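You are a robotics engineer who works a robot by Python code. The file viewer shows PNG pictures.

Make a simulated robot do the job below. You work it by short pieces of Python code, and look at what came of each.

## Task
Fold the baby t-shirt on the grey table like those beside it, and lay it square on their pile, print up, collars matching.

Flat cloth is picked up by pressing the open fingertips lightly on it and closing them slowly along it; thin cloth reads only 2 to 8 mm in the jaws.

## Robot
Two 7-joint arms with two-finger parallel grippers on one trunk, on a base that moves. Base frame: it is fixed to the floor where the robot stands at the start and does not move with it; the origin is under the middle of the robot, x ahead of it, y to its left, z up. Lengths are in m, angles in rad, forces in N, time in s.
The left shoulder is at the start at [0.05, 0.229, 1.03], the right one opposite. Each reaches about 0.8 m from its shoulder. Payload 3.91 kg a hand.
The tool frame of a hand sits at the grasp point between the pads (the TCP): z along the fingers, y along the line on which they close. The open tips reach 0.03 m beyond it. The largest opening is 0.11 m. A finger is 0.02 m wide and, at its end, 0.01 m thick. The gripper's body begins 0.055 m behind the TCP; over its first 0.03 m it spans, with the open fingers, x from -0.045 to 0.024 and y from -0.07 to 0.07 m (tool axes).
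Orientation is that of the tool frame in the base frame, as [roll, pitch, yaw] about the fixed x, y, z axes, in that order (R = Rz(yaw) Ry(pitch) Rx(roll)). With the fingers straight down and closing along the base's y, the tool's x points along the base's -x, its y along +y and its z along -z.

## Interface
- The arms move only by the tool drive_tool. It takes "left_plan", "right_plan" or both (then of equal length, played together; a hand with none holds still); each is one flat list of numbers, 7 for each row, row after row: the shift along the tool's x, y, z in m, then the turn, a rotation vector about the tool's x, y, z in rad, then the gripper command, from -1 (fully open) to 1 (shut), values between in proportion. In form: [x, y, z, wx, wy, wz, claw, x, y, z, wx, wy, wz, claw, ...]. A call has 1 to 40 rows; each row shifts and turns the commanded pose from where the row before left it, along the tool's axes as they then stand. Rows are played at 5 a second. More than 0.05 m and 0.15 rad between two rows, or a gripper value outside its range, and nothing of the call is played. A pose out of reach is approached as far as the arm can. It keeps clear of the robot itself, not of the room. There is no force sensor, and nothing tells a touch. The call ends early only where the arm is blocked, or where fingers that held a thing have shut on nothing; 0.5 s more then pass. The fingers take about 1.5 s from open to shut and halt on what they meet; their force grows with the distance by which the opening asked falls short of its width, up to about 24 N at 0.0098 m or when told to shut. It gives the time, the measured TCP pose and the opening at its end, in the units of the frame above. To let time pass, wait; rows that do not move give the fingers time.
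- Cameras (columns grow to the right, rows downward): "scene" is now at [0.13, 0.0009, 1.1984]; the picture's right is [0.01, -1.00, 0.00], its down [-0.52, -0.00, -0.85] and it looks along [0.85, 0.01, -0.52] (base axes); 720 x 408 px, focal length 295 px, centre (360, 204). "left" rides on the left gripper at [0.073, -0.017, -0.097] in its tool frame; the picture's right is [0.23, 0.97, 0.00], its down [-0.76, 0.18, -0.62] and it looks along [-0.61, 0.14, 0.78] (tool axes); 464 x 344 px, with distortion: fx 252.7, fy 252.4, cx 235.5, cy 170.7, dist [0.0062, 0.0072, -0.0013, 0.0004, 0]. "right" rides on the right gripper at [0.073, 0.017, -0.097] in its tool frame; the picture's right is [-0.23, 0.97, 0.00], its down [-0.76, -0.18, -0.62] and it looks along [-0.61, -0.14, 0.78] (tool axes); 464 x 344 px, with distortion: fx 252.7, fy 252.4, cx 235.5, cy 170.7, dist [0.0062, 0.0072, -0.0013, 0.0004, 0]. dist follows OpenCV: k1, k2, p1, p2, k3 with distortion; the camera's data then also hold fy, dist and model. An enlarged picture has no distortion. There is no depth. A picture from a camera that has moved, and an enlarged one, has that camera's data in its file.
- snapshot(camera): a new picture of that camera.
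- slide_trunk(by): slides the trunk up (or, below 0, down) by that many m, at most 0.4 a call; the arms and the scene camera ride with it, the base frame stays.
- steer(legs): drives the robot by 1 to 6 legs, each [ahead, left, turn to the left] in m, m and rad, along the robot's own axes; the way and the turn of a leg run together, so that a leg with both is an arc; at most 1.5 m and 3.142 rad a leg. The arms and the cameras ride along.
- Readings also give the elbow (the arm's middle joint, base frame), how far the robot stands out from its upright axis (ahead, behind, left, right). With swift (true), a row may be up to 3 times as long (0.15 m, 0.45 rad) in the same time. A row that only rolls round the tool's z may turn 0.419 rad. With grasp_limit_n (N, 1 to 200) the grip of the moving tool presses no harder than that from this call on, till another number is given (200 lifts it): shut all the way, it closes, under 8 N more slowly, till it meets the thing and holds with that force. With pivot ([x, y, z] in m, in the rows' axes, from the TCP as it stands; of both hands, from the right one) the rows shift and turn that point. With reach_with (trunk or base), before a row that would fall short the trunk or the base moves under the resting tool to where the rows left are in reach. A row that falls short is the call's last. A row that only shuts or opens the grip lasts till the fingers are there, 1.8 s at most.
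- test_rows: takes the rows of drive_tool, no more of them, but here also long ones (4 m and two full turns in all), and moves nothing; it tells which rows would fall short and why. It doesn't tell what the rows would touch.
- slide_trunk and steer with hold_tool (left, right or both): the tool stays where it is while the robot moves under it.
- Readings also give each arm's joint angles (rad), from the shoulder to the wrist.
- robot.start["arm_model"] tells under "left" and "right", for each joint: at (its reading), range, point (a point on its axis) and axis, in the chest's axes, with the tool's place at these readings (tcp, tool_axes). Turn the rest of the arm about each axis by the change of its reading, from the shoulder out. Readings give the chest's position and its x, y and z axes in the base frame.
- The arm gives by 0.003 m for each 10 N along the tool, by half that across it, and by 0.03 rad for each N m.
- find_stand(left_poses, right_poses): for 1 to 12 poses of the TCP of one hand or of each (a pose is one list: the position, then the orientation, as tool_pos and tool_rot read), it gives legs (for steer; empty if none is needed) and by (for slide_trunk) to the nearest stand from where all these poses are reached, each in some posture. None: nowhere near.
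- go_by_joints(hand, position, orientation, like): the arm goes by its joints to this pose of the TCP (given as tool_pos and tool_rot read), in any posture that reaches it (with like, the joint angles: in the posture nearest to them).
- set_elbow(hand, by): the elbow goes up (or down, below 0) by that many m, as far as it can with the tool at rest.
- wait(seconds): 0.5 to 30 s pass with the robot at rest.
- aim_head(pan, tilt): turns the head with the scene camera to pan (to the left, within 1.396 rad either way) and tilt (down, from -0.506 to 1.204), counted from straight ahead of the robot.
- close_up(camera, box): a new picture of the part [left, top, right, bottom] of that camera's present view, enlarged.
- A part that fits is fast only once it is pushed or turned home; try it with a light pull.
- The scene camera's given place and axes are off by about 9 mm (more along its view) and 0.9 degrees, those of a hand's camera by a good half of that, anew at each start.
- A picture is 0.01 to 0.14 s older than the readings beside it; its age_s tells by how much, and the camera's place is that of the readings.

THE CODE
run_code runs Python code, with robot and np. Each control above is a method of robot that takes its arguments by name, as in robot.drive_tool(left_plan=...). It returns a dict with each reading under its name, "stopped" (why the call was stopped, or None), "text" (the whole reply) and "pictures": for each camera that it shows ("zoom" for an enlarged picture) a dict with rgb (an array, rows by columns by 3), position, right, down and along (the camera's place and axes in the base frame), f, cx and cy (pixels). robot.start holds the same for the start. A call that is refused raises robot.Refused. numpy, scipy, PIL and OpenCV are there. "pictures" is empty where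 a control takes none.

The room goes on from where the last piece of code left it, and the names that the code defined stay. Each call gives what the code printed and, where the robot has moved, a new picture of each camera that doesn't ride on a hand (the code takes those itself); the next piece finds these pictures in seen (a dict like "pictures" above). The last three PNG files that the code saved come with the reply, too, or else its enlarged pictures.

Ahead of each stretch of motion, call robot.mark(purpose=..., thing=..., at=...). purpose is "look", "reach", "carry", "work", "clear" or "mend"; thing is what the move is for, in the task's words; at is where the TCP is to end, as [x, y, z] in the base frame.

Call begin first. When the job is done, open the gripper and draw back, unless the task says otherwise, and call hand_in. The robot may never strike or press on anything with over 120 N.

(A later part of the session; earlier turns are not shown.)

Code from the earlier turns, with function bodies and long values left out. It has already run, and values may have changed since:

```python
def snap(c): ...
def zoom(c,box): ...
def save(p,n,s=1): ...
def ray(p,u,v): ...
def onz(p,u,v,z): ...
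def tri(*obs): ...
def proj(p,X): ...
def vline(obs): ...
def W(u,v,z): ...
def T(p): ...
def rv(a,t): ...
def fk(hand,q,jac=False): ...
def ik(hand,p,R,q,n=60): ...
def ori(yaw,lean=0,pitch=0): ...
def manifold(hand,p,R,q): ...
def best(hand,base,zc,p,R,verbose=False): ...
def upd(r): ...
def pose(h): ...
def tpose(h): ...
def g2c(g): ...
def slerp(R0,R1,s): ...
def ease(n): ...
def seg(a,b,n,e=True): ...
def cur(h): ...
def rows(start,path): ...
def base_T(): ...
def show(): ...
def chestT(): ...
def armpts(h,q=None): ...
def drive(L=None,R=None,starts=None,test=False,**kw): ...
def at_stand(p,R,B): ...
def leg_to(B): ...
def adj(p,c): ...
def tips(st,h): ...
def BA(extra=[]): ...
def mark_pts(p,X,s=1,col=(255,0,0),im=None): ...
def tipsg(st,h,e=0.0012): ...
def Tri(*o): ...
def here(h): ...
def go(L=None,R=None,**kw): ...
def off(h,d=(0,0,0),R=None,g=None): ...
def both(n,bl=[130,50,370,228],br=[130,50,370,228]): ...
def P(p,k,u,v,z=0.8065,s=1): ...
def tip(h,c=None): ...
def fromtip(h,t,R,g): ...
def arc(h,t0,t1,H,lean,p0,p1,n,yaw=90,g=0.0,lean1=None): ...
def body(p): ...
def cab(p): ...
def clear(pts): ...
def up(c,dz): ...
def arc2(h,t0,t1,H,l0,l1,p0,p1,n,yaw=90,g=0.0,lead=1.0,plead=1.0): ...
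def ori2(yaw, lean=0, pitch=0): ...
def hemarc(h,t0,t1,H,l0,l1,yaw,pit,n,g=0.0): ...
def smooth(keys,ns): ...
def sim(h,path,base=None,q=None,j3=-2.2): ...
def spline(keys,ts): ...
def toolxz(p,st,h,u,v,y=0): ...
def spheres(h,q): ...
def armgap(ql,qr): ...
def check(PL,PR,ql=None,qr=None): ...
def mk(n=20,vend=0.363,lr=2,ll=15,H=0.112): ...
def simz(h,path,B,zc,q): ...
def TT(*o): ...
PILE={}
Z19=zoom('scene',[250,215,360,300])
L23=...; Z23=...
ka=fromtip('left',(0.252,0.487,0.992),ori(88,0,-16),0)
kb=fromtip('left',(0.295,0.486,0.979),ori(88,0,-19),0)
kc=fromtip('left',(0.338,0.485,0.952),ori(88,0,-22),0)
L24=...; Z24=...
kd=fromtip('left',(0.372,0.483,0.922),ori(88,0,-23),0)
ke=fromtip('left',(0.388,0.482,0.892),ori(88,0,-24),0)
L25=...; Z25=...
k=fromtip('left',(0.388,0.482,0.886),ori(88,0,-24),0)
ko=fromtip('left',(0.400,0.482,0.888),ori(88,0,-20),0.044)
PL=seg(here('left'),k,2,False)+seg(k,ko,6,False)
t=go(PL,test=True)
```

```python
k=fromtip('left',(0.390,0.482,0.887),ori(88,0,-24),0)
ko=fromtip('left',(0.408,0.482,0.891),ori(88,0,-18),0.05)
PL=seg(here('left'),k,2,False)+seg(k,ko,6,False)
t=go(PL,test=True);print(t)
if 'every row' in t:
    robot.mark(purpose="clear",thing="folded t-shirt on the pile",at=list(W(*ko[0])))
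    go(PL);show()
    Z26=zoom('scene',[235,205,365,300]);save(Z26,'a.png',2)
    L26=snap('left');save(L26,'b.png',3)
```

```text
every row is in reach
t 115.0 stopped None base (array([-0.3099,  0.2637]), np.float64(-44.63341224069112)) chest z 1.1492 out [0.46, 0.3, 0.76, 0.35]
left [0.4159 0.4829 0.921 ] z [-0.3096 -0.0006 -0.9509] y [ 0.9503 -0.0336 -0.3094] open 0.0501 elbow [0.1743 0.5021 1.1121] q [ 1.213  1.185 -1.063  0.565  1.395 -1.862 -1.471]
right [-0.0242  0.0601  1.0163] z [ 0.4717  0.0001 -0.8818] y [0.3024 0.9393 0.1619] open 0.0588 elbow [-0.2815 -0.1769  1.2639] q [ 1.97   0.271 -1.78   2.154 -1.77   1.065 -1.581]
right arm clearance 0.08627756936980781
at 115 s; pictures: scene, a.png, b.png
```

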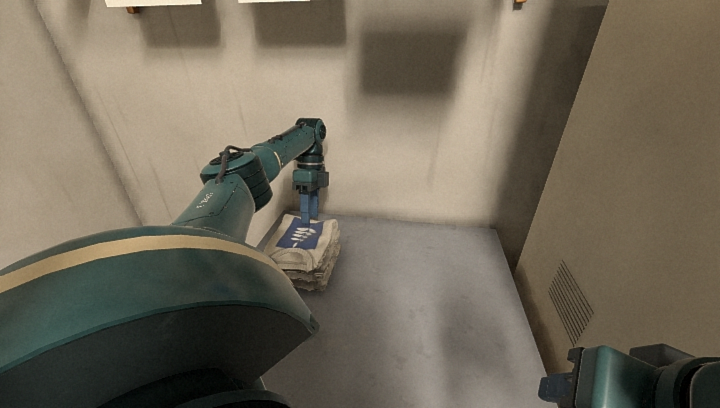

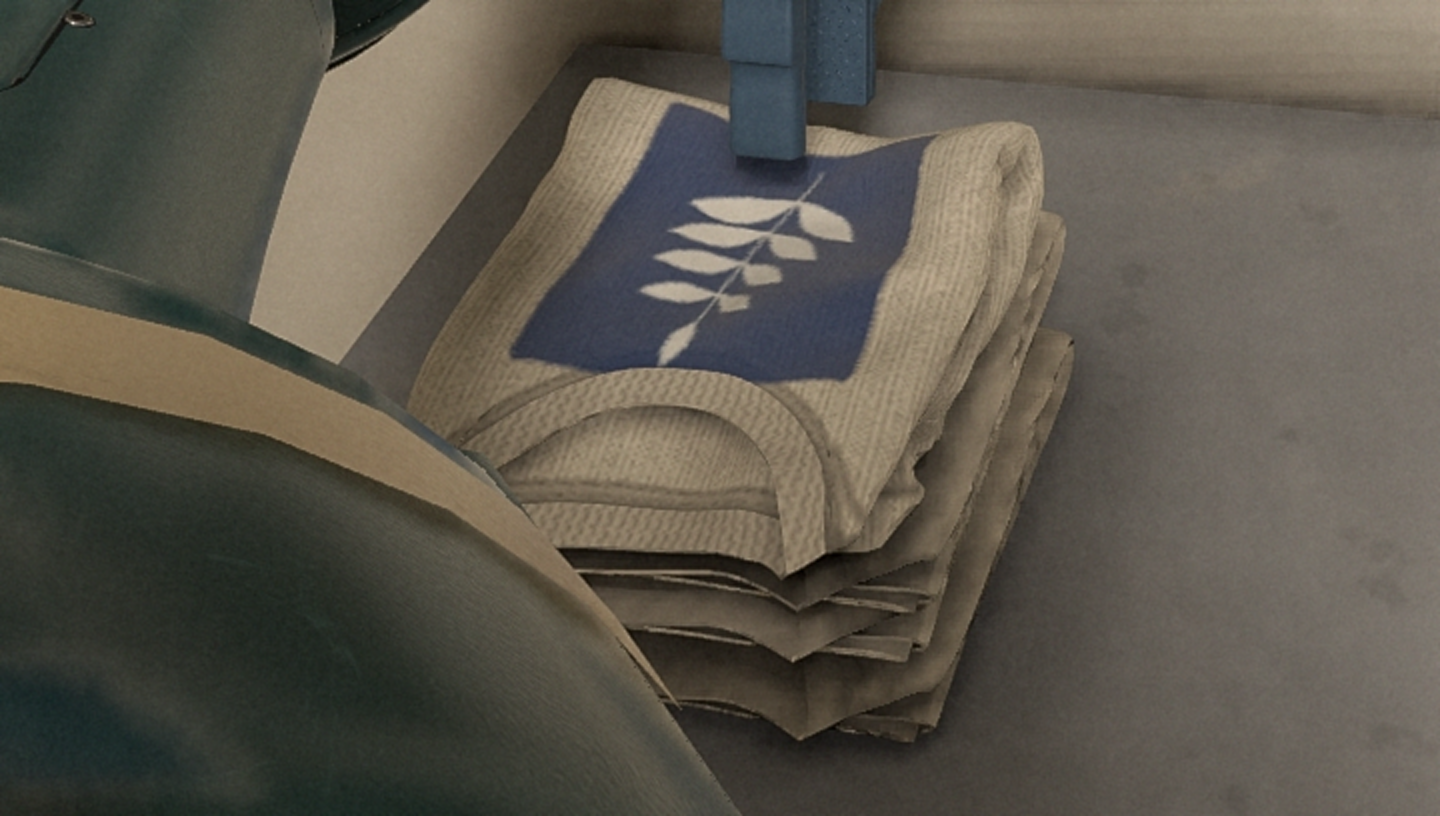

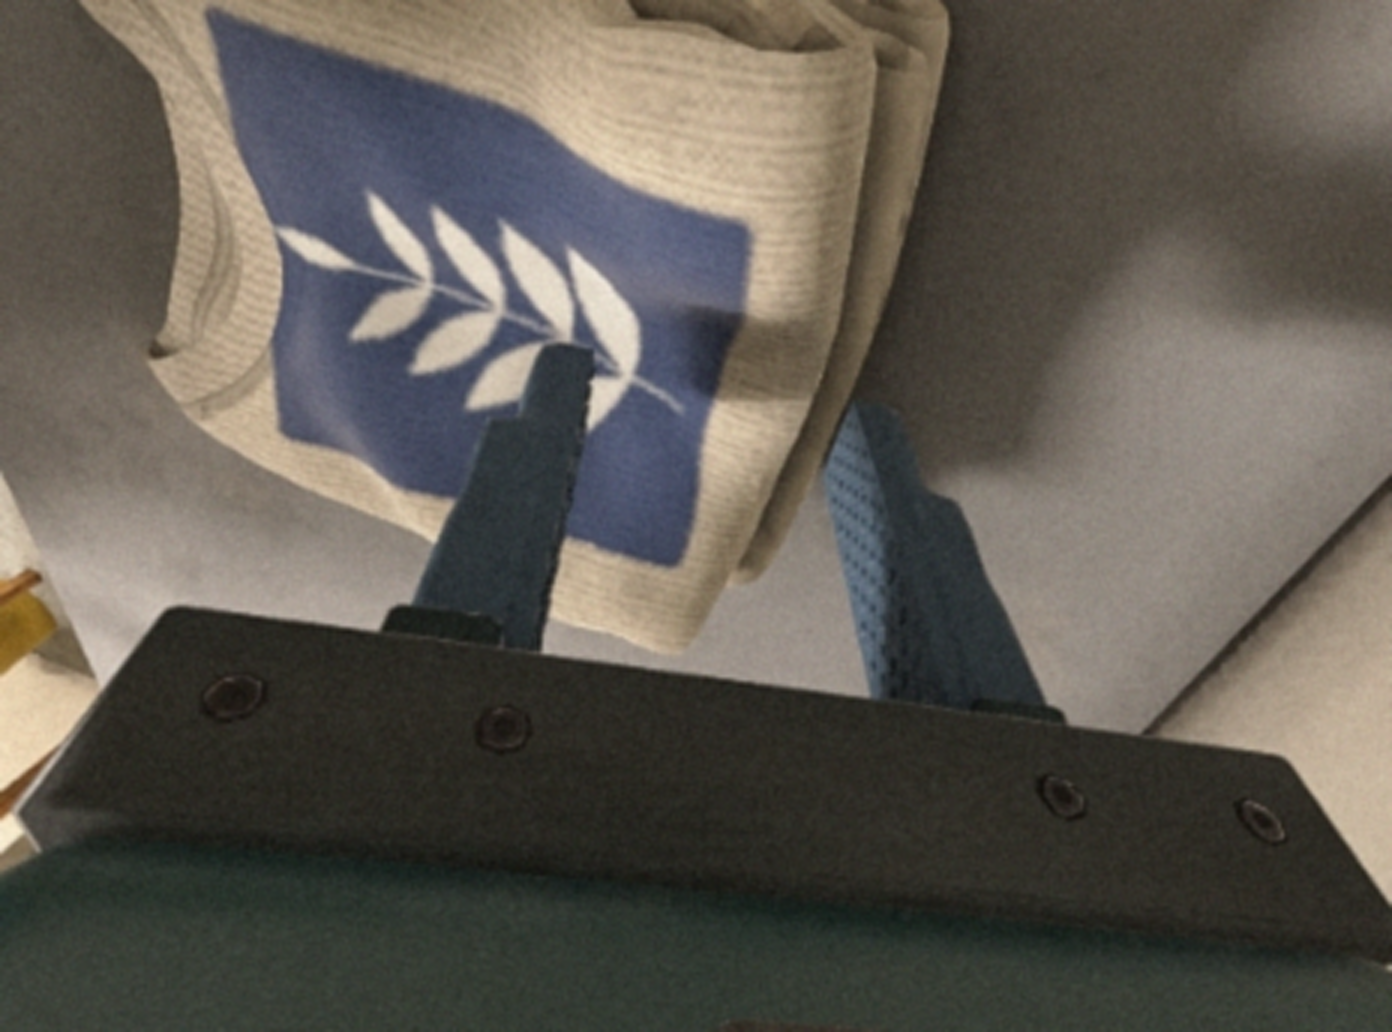

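```python
k1=fromtip('left',(0.402,0.484,0.93),ori(88,0,-12),0.07)
k2=fromtip('left',(0.29,0.52,1.04),ori(92,0,6),0.11)
PL=spline([here('left'),k1,k2],[0,3,11])
PR=seg(here('right'),off('right',g=0.11),11,False)
t=go(PL,PR,test=True);print(t)
if 'every row' in t:
    robot.mark(purpose="clear",thing="folded t-shirt on the pile",at=list(W(*k2[0])))
    go(PL,PR);show()
    Z27=zoom('scene',[240,205,360,300]);save(Z27,'a.png',2)
    L27=zoom('left',[150,0,420,200]);save(L27,'b.png',3)
```

```text
every row is in reach
t 118.4 stopped None base (array([-0.3099,  0.2637]), np.float64(-44.63341224069112)) chest z 1.1495 out [0.4, 0.3, 0.66, 0.35]
left [0.2855 0.5204 1.0711] z [ 0.1046 -0.0034 -0.9945] y [0.9939 0.0347 0.1044] open 0.1095 elbow [0.0141 0.6717 1.195 ] q [ 1.25   2.007 -1.038  1.777  1.696 -1.688 -0.939]
right [-0.0252  0.0603  1.0166] z [ 0.4701  0.0013 -0.8826] y [0.3017 0.9395 0.1621] open 0.11 elbow [-0.2815 -0.1769  1.2639] q [ 1.97   0.272 -1.782  2.157 -1.772  1.065 -1.581]
right arm clearance 0.08684476401816633
at 118 s; pictures: scene, a.png, b.png
```

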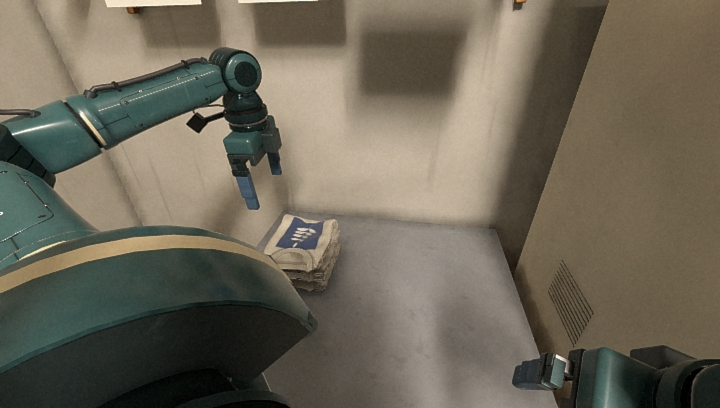

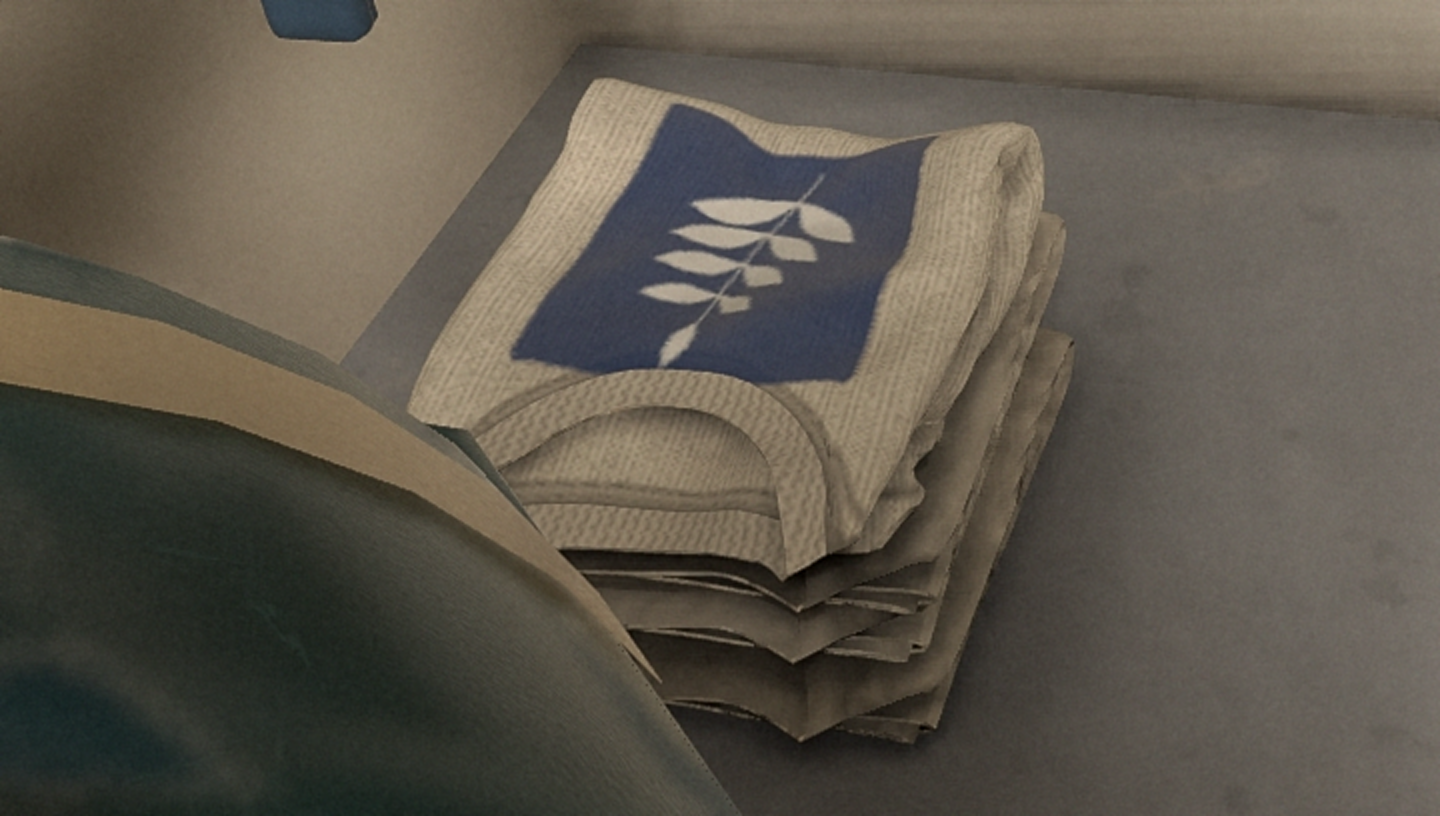

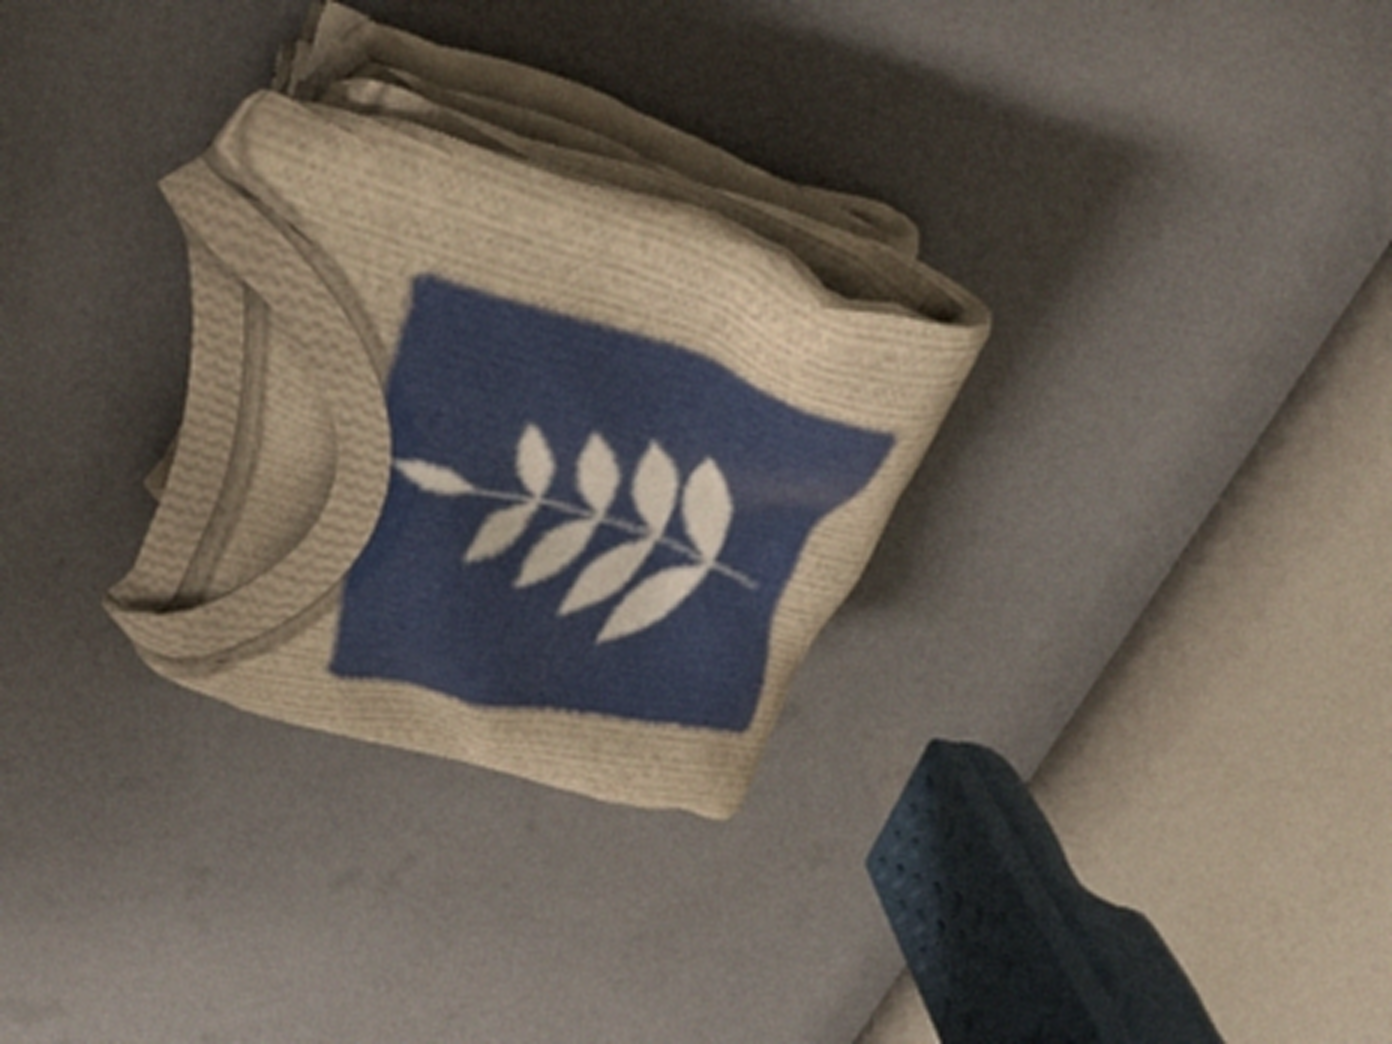

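```python
N={}
for n,(a,b) in dict(c2=((788,578),(103,600)),shL=((408,410),(255,92)),FL=((600,80),(988,322)),FR=((1030,128),(725,818)),pNL=((510,357),(417,274)),pNR=((848,378),(329,672)),pFL=((672,103),(895,436)),pFR=((938,135),(745,729))).items():
    x,e=Tri((Z27,'s',a[0]/2,a[1]/2),(L27,'l',b[0]/3,b[1]/3));N[n]=x;print(n,x,e,PILE.get(n))
print('c1',P(L27,'l',159,183,0.878,3),PILE['c1'])
ax=(N['pFL']+N['pFR']-N['pNL']-N['pNR']);print('print axis deg',np.degrees(np.arctan2(ax[1],ax[0])))
ax=(PILE['FL']+PILE['FR']-PILE['shL']-PILE['shR']);print('pile axis deg',np.degrees(np.arctan2(ax[1],ax[0])))
print('pile base now',P(Z27,'s',915,742,0.804,2),'before',P(Z19,'s',890,734,0.804,2))
```

```text
c2 [0.2407 0.4396 0.8781] [0.0015, 0.0015] [0.2459 0.4422 0.8583]
shL [0.2615 0.5511 0.8958] [0.0044, 0.0044] [0.2791 0.5619 0.8574]
FL [0.4097 0.5518 0.9032] [0.0009, 0.0009] [0.4083 0.5448 0.8658]
FR [0.4082 0.4185 0.8996] [0.0006, 0.0006] [0.4138 0.4121 0.8612]
pNL [0.294  0.5319 0.8927] [0.0016, 0.0016] None
pNR [0.2955 0.44   0.8953] [0.0009, 0.0009] None
pFL [0.4016 0.5258 0.903 ] [0.0012, 0.0012] None
pFR [0.403  0.4453 0.8979] [0.0005, 0.0005] None
c1 [0.2435 0.5318 0.878 ] [0.2486 0.526  0.855 ]
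print axis deg -0.2433466784344952
pile axis deg -4.083126229599736
pile base now [0.2579 0.4197 0.804 ] before [0.2576 0.4196 0.804 ]
at 118 s; pictures: none, as the robot has not moved
```

Request:
hand_in()

```text
Handed in.
```

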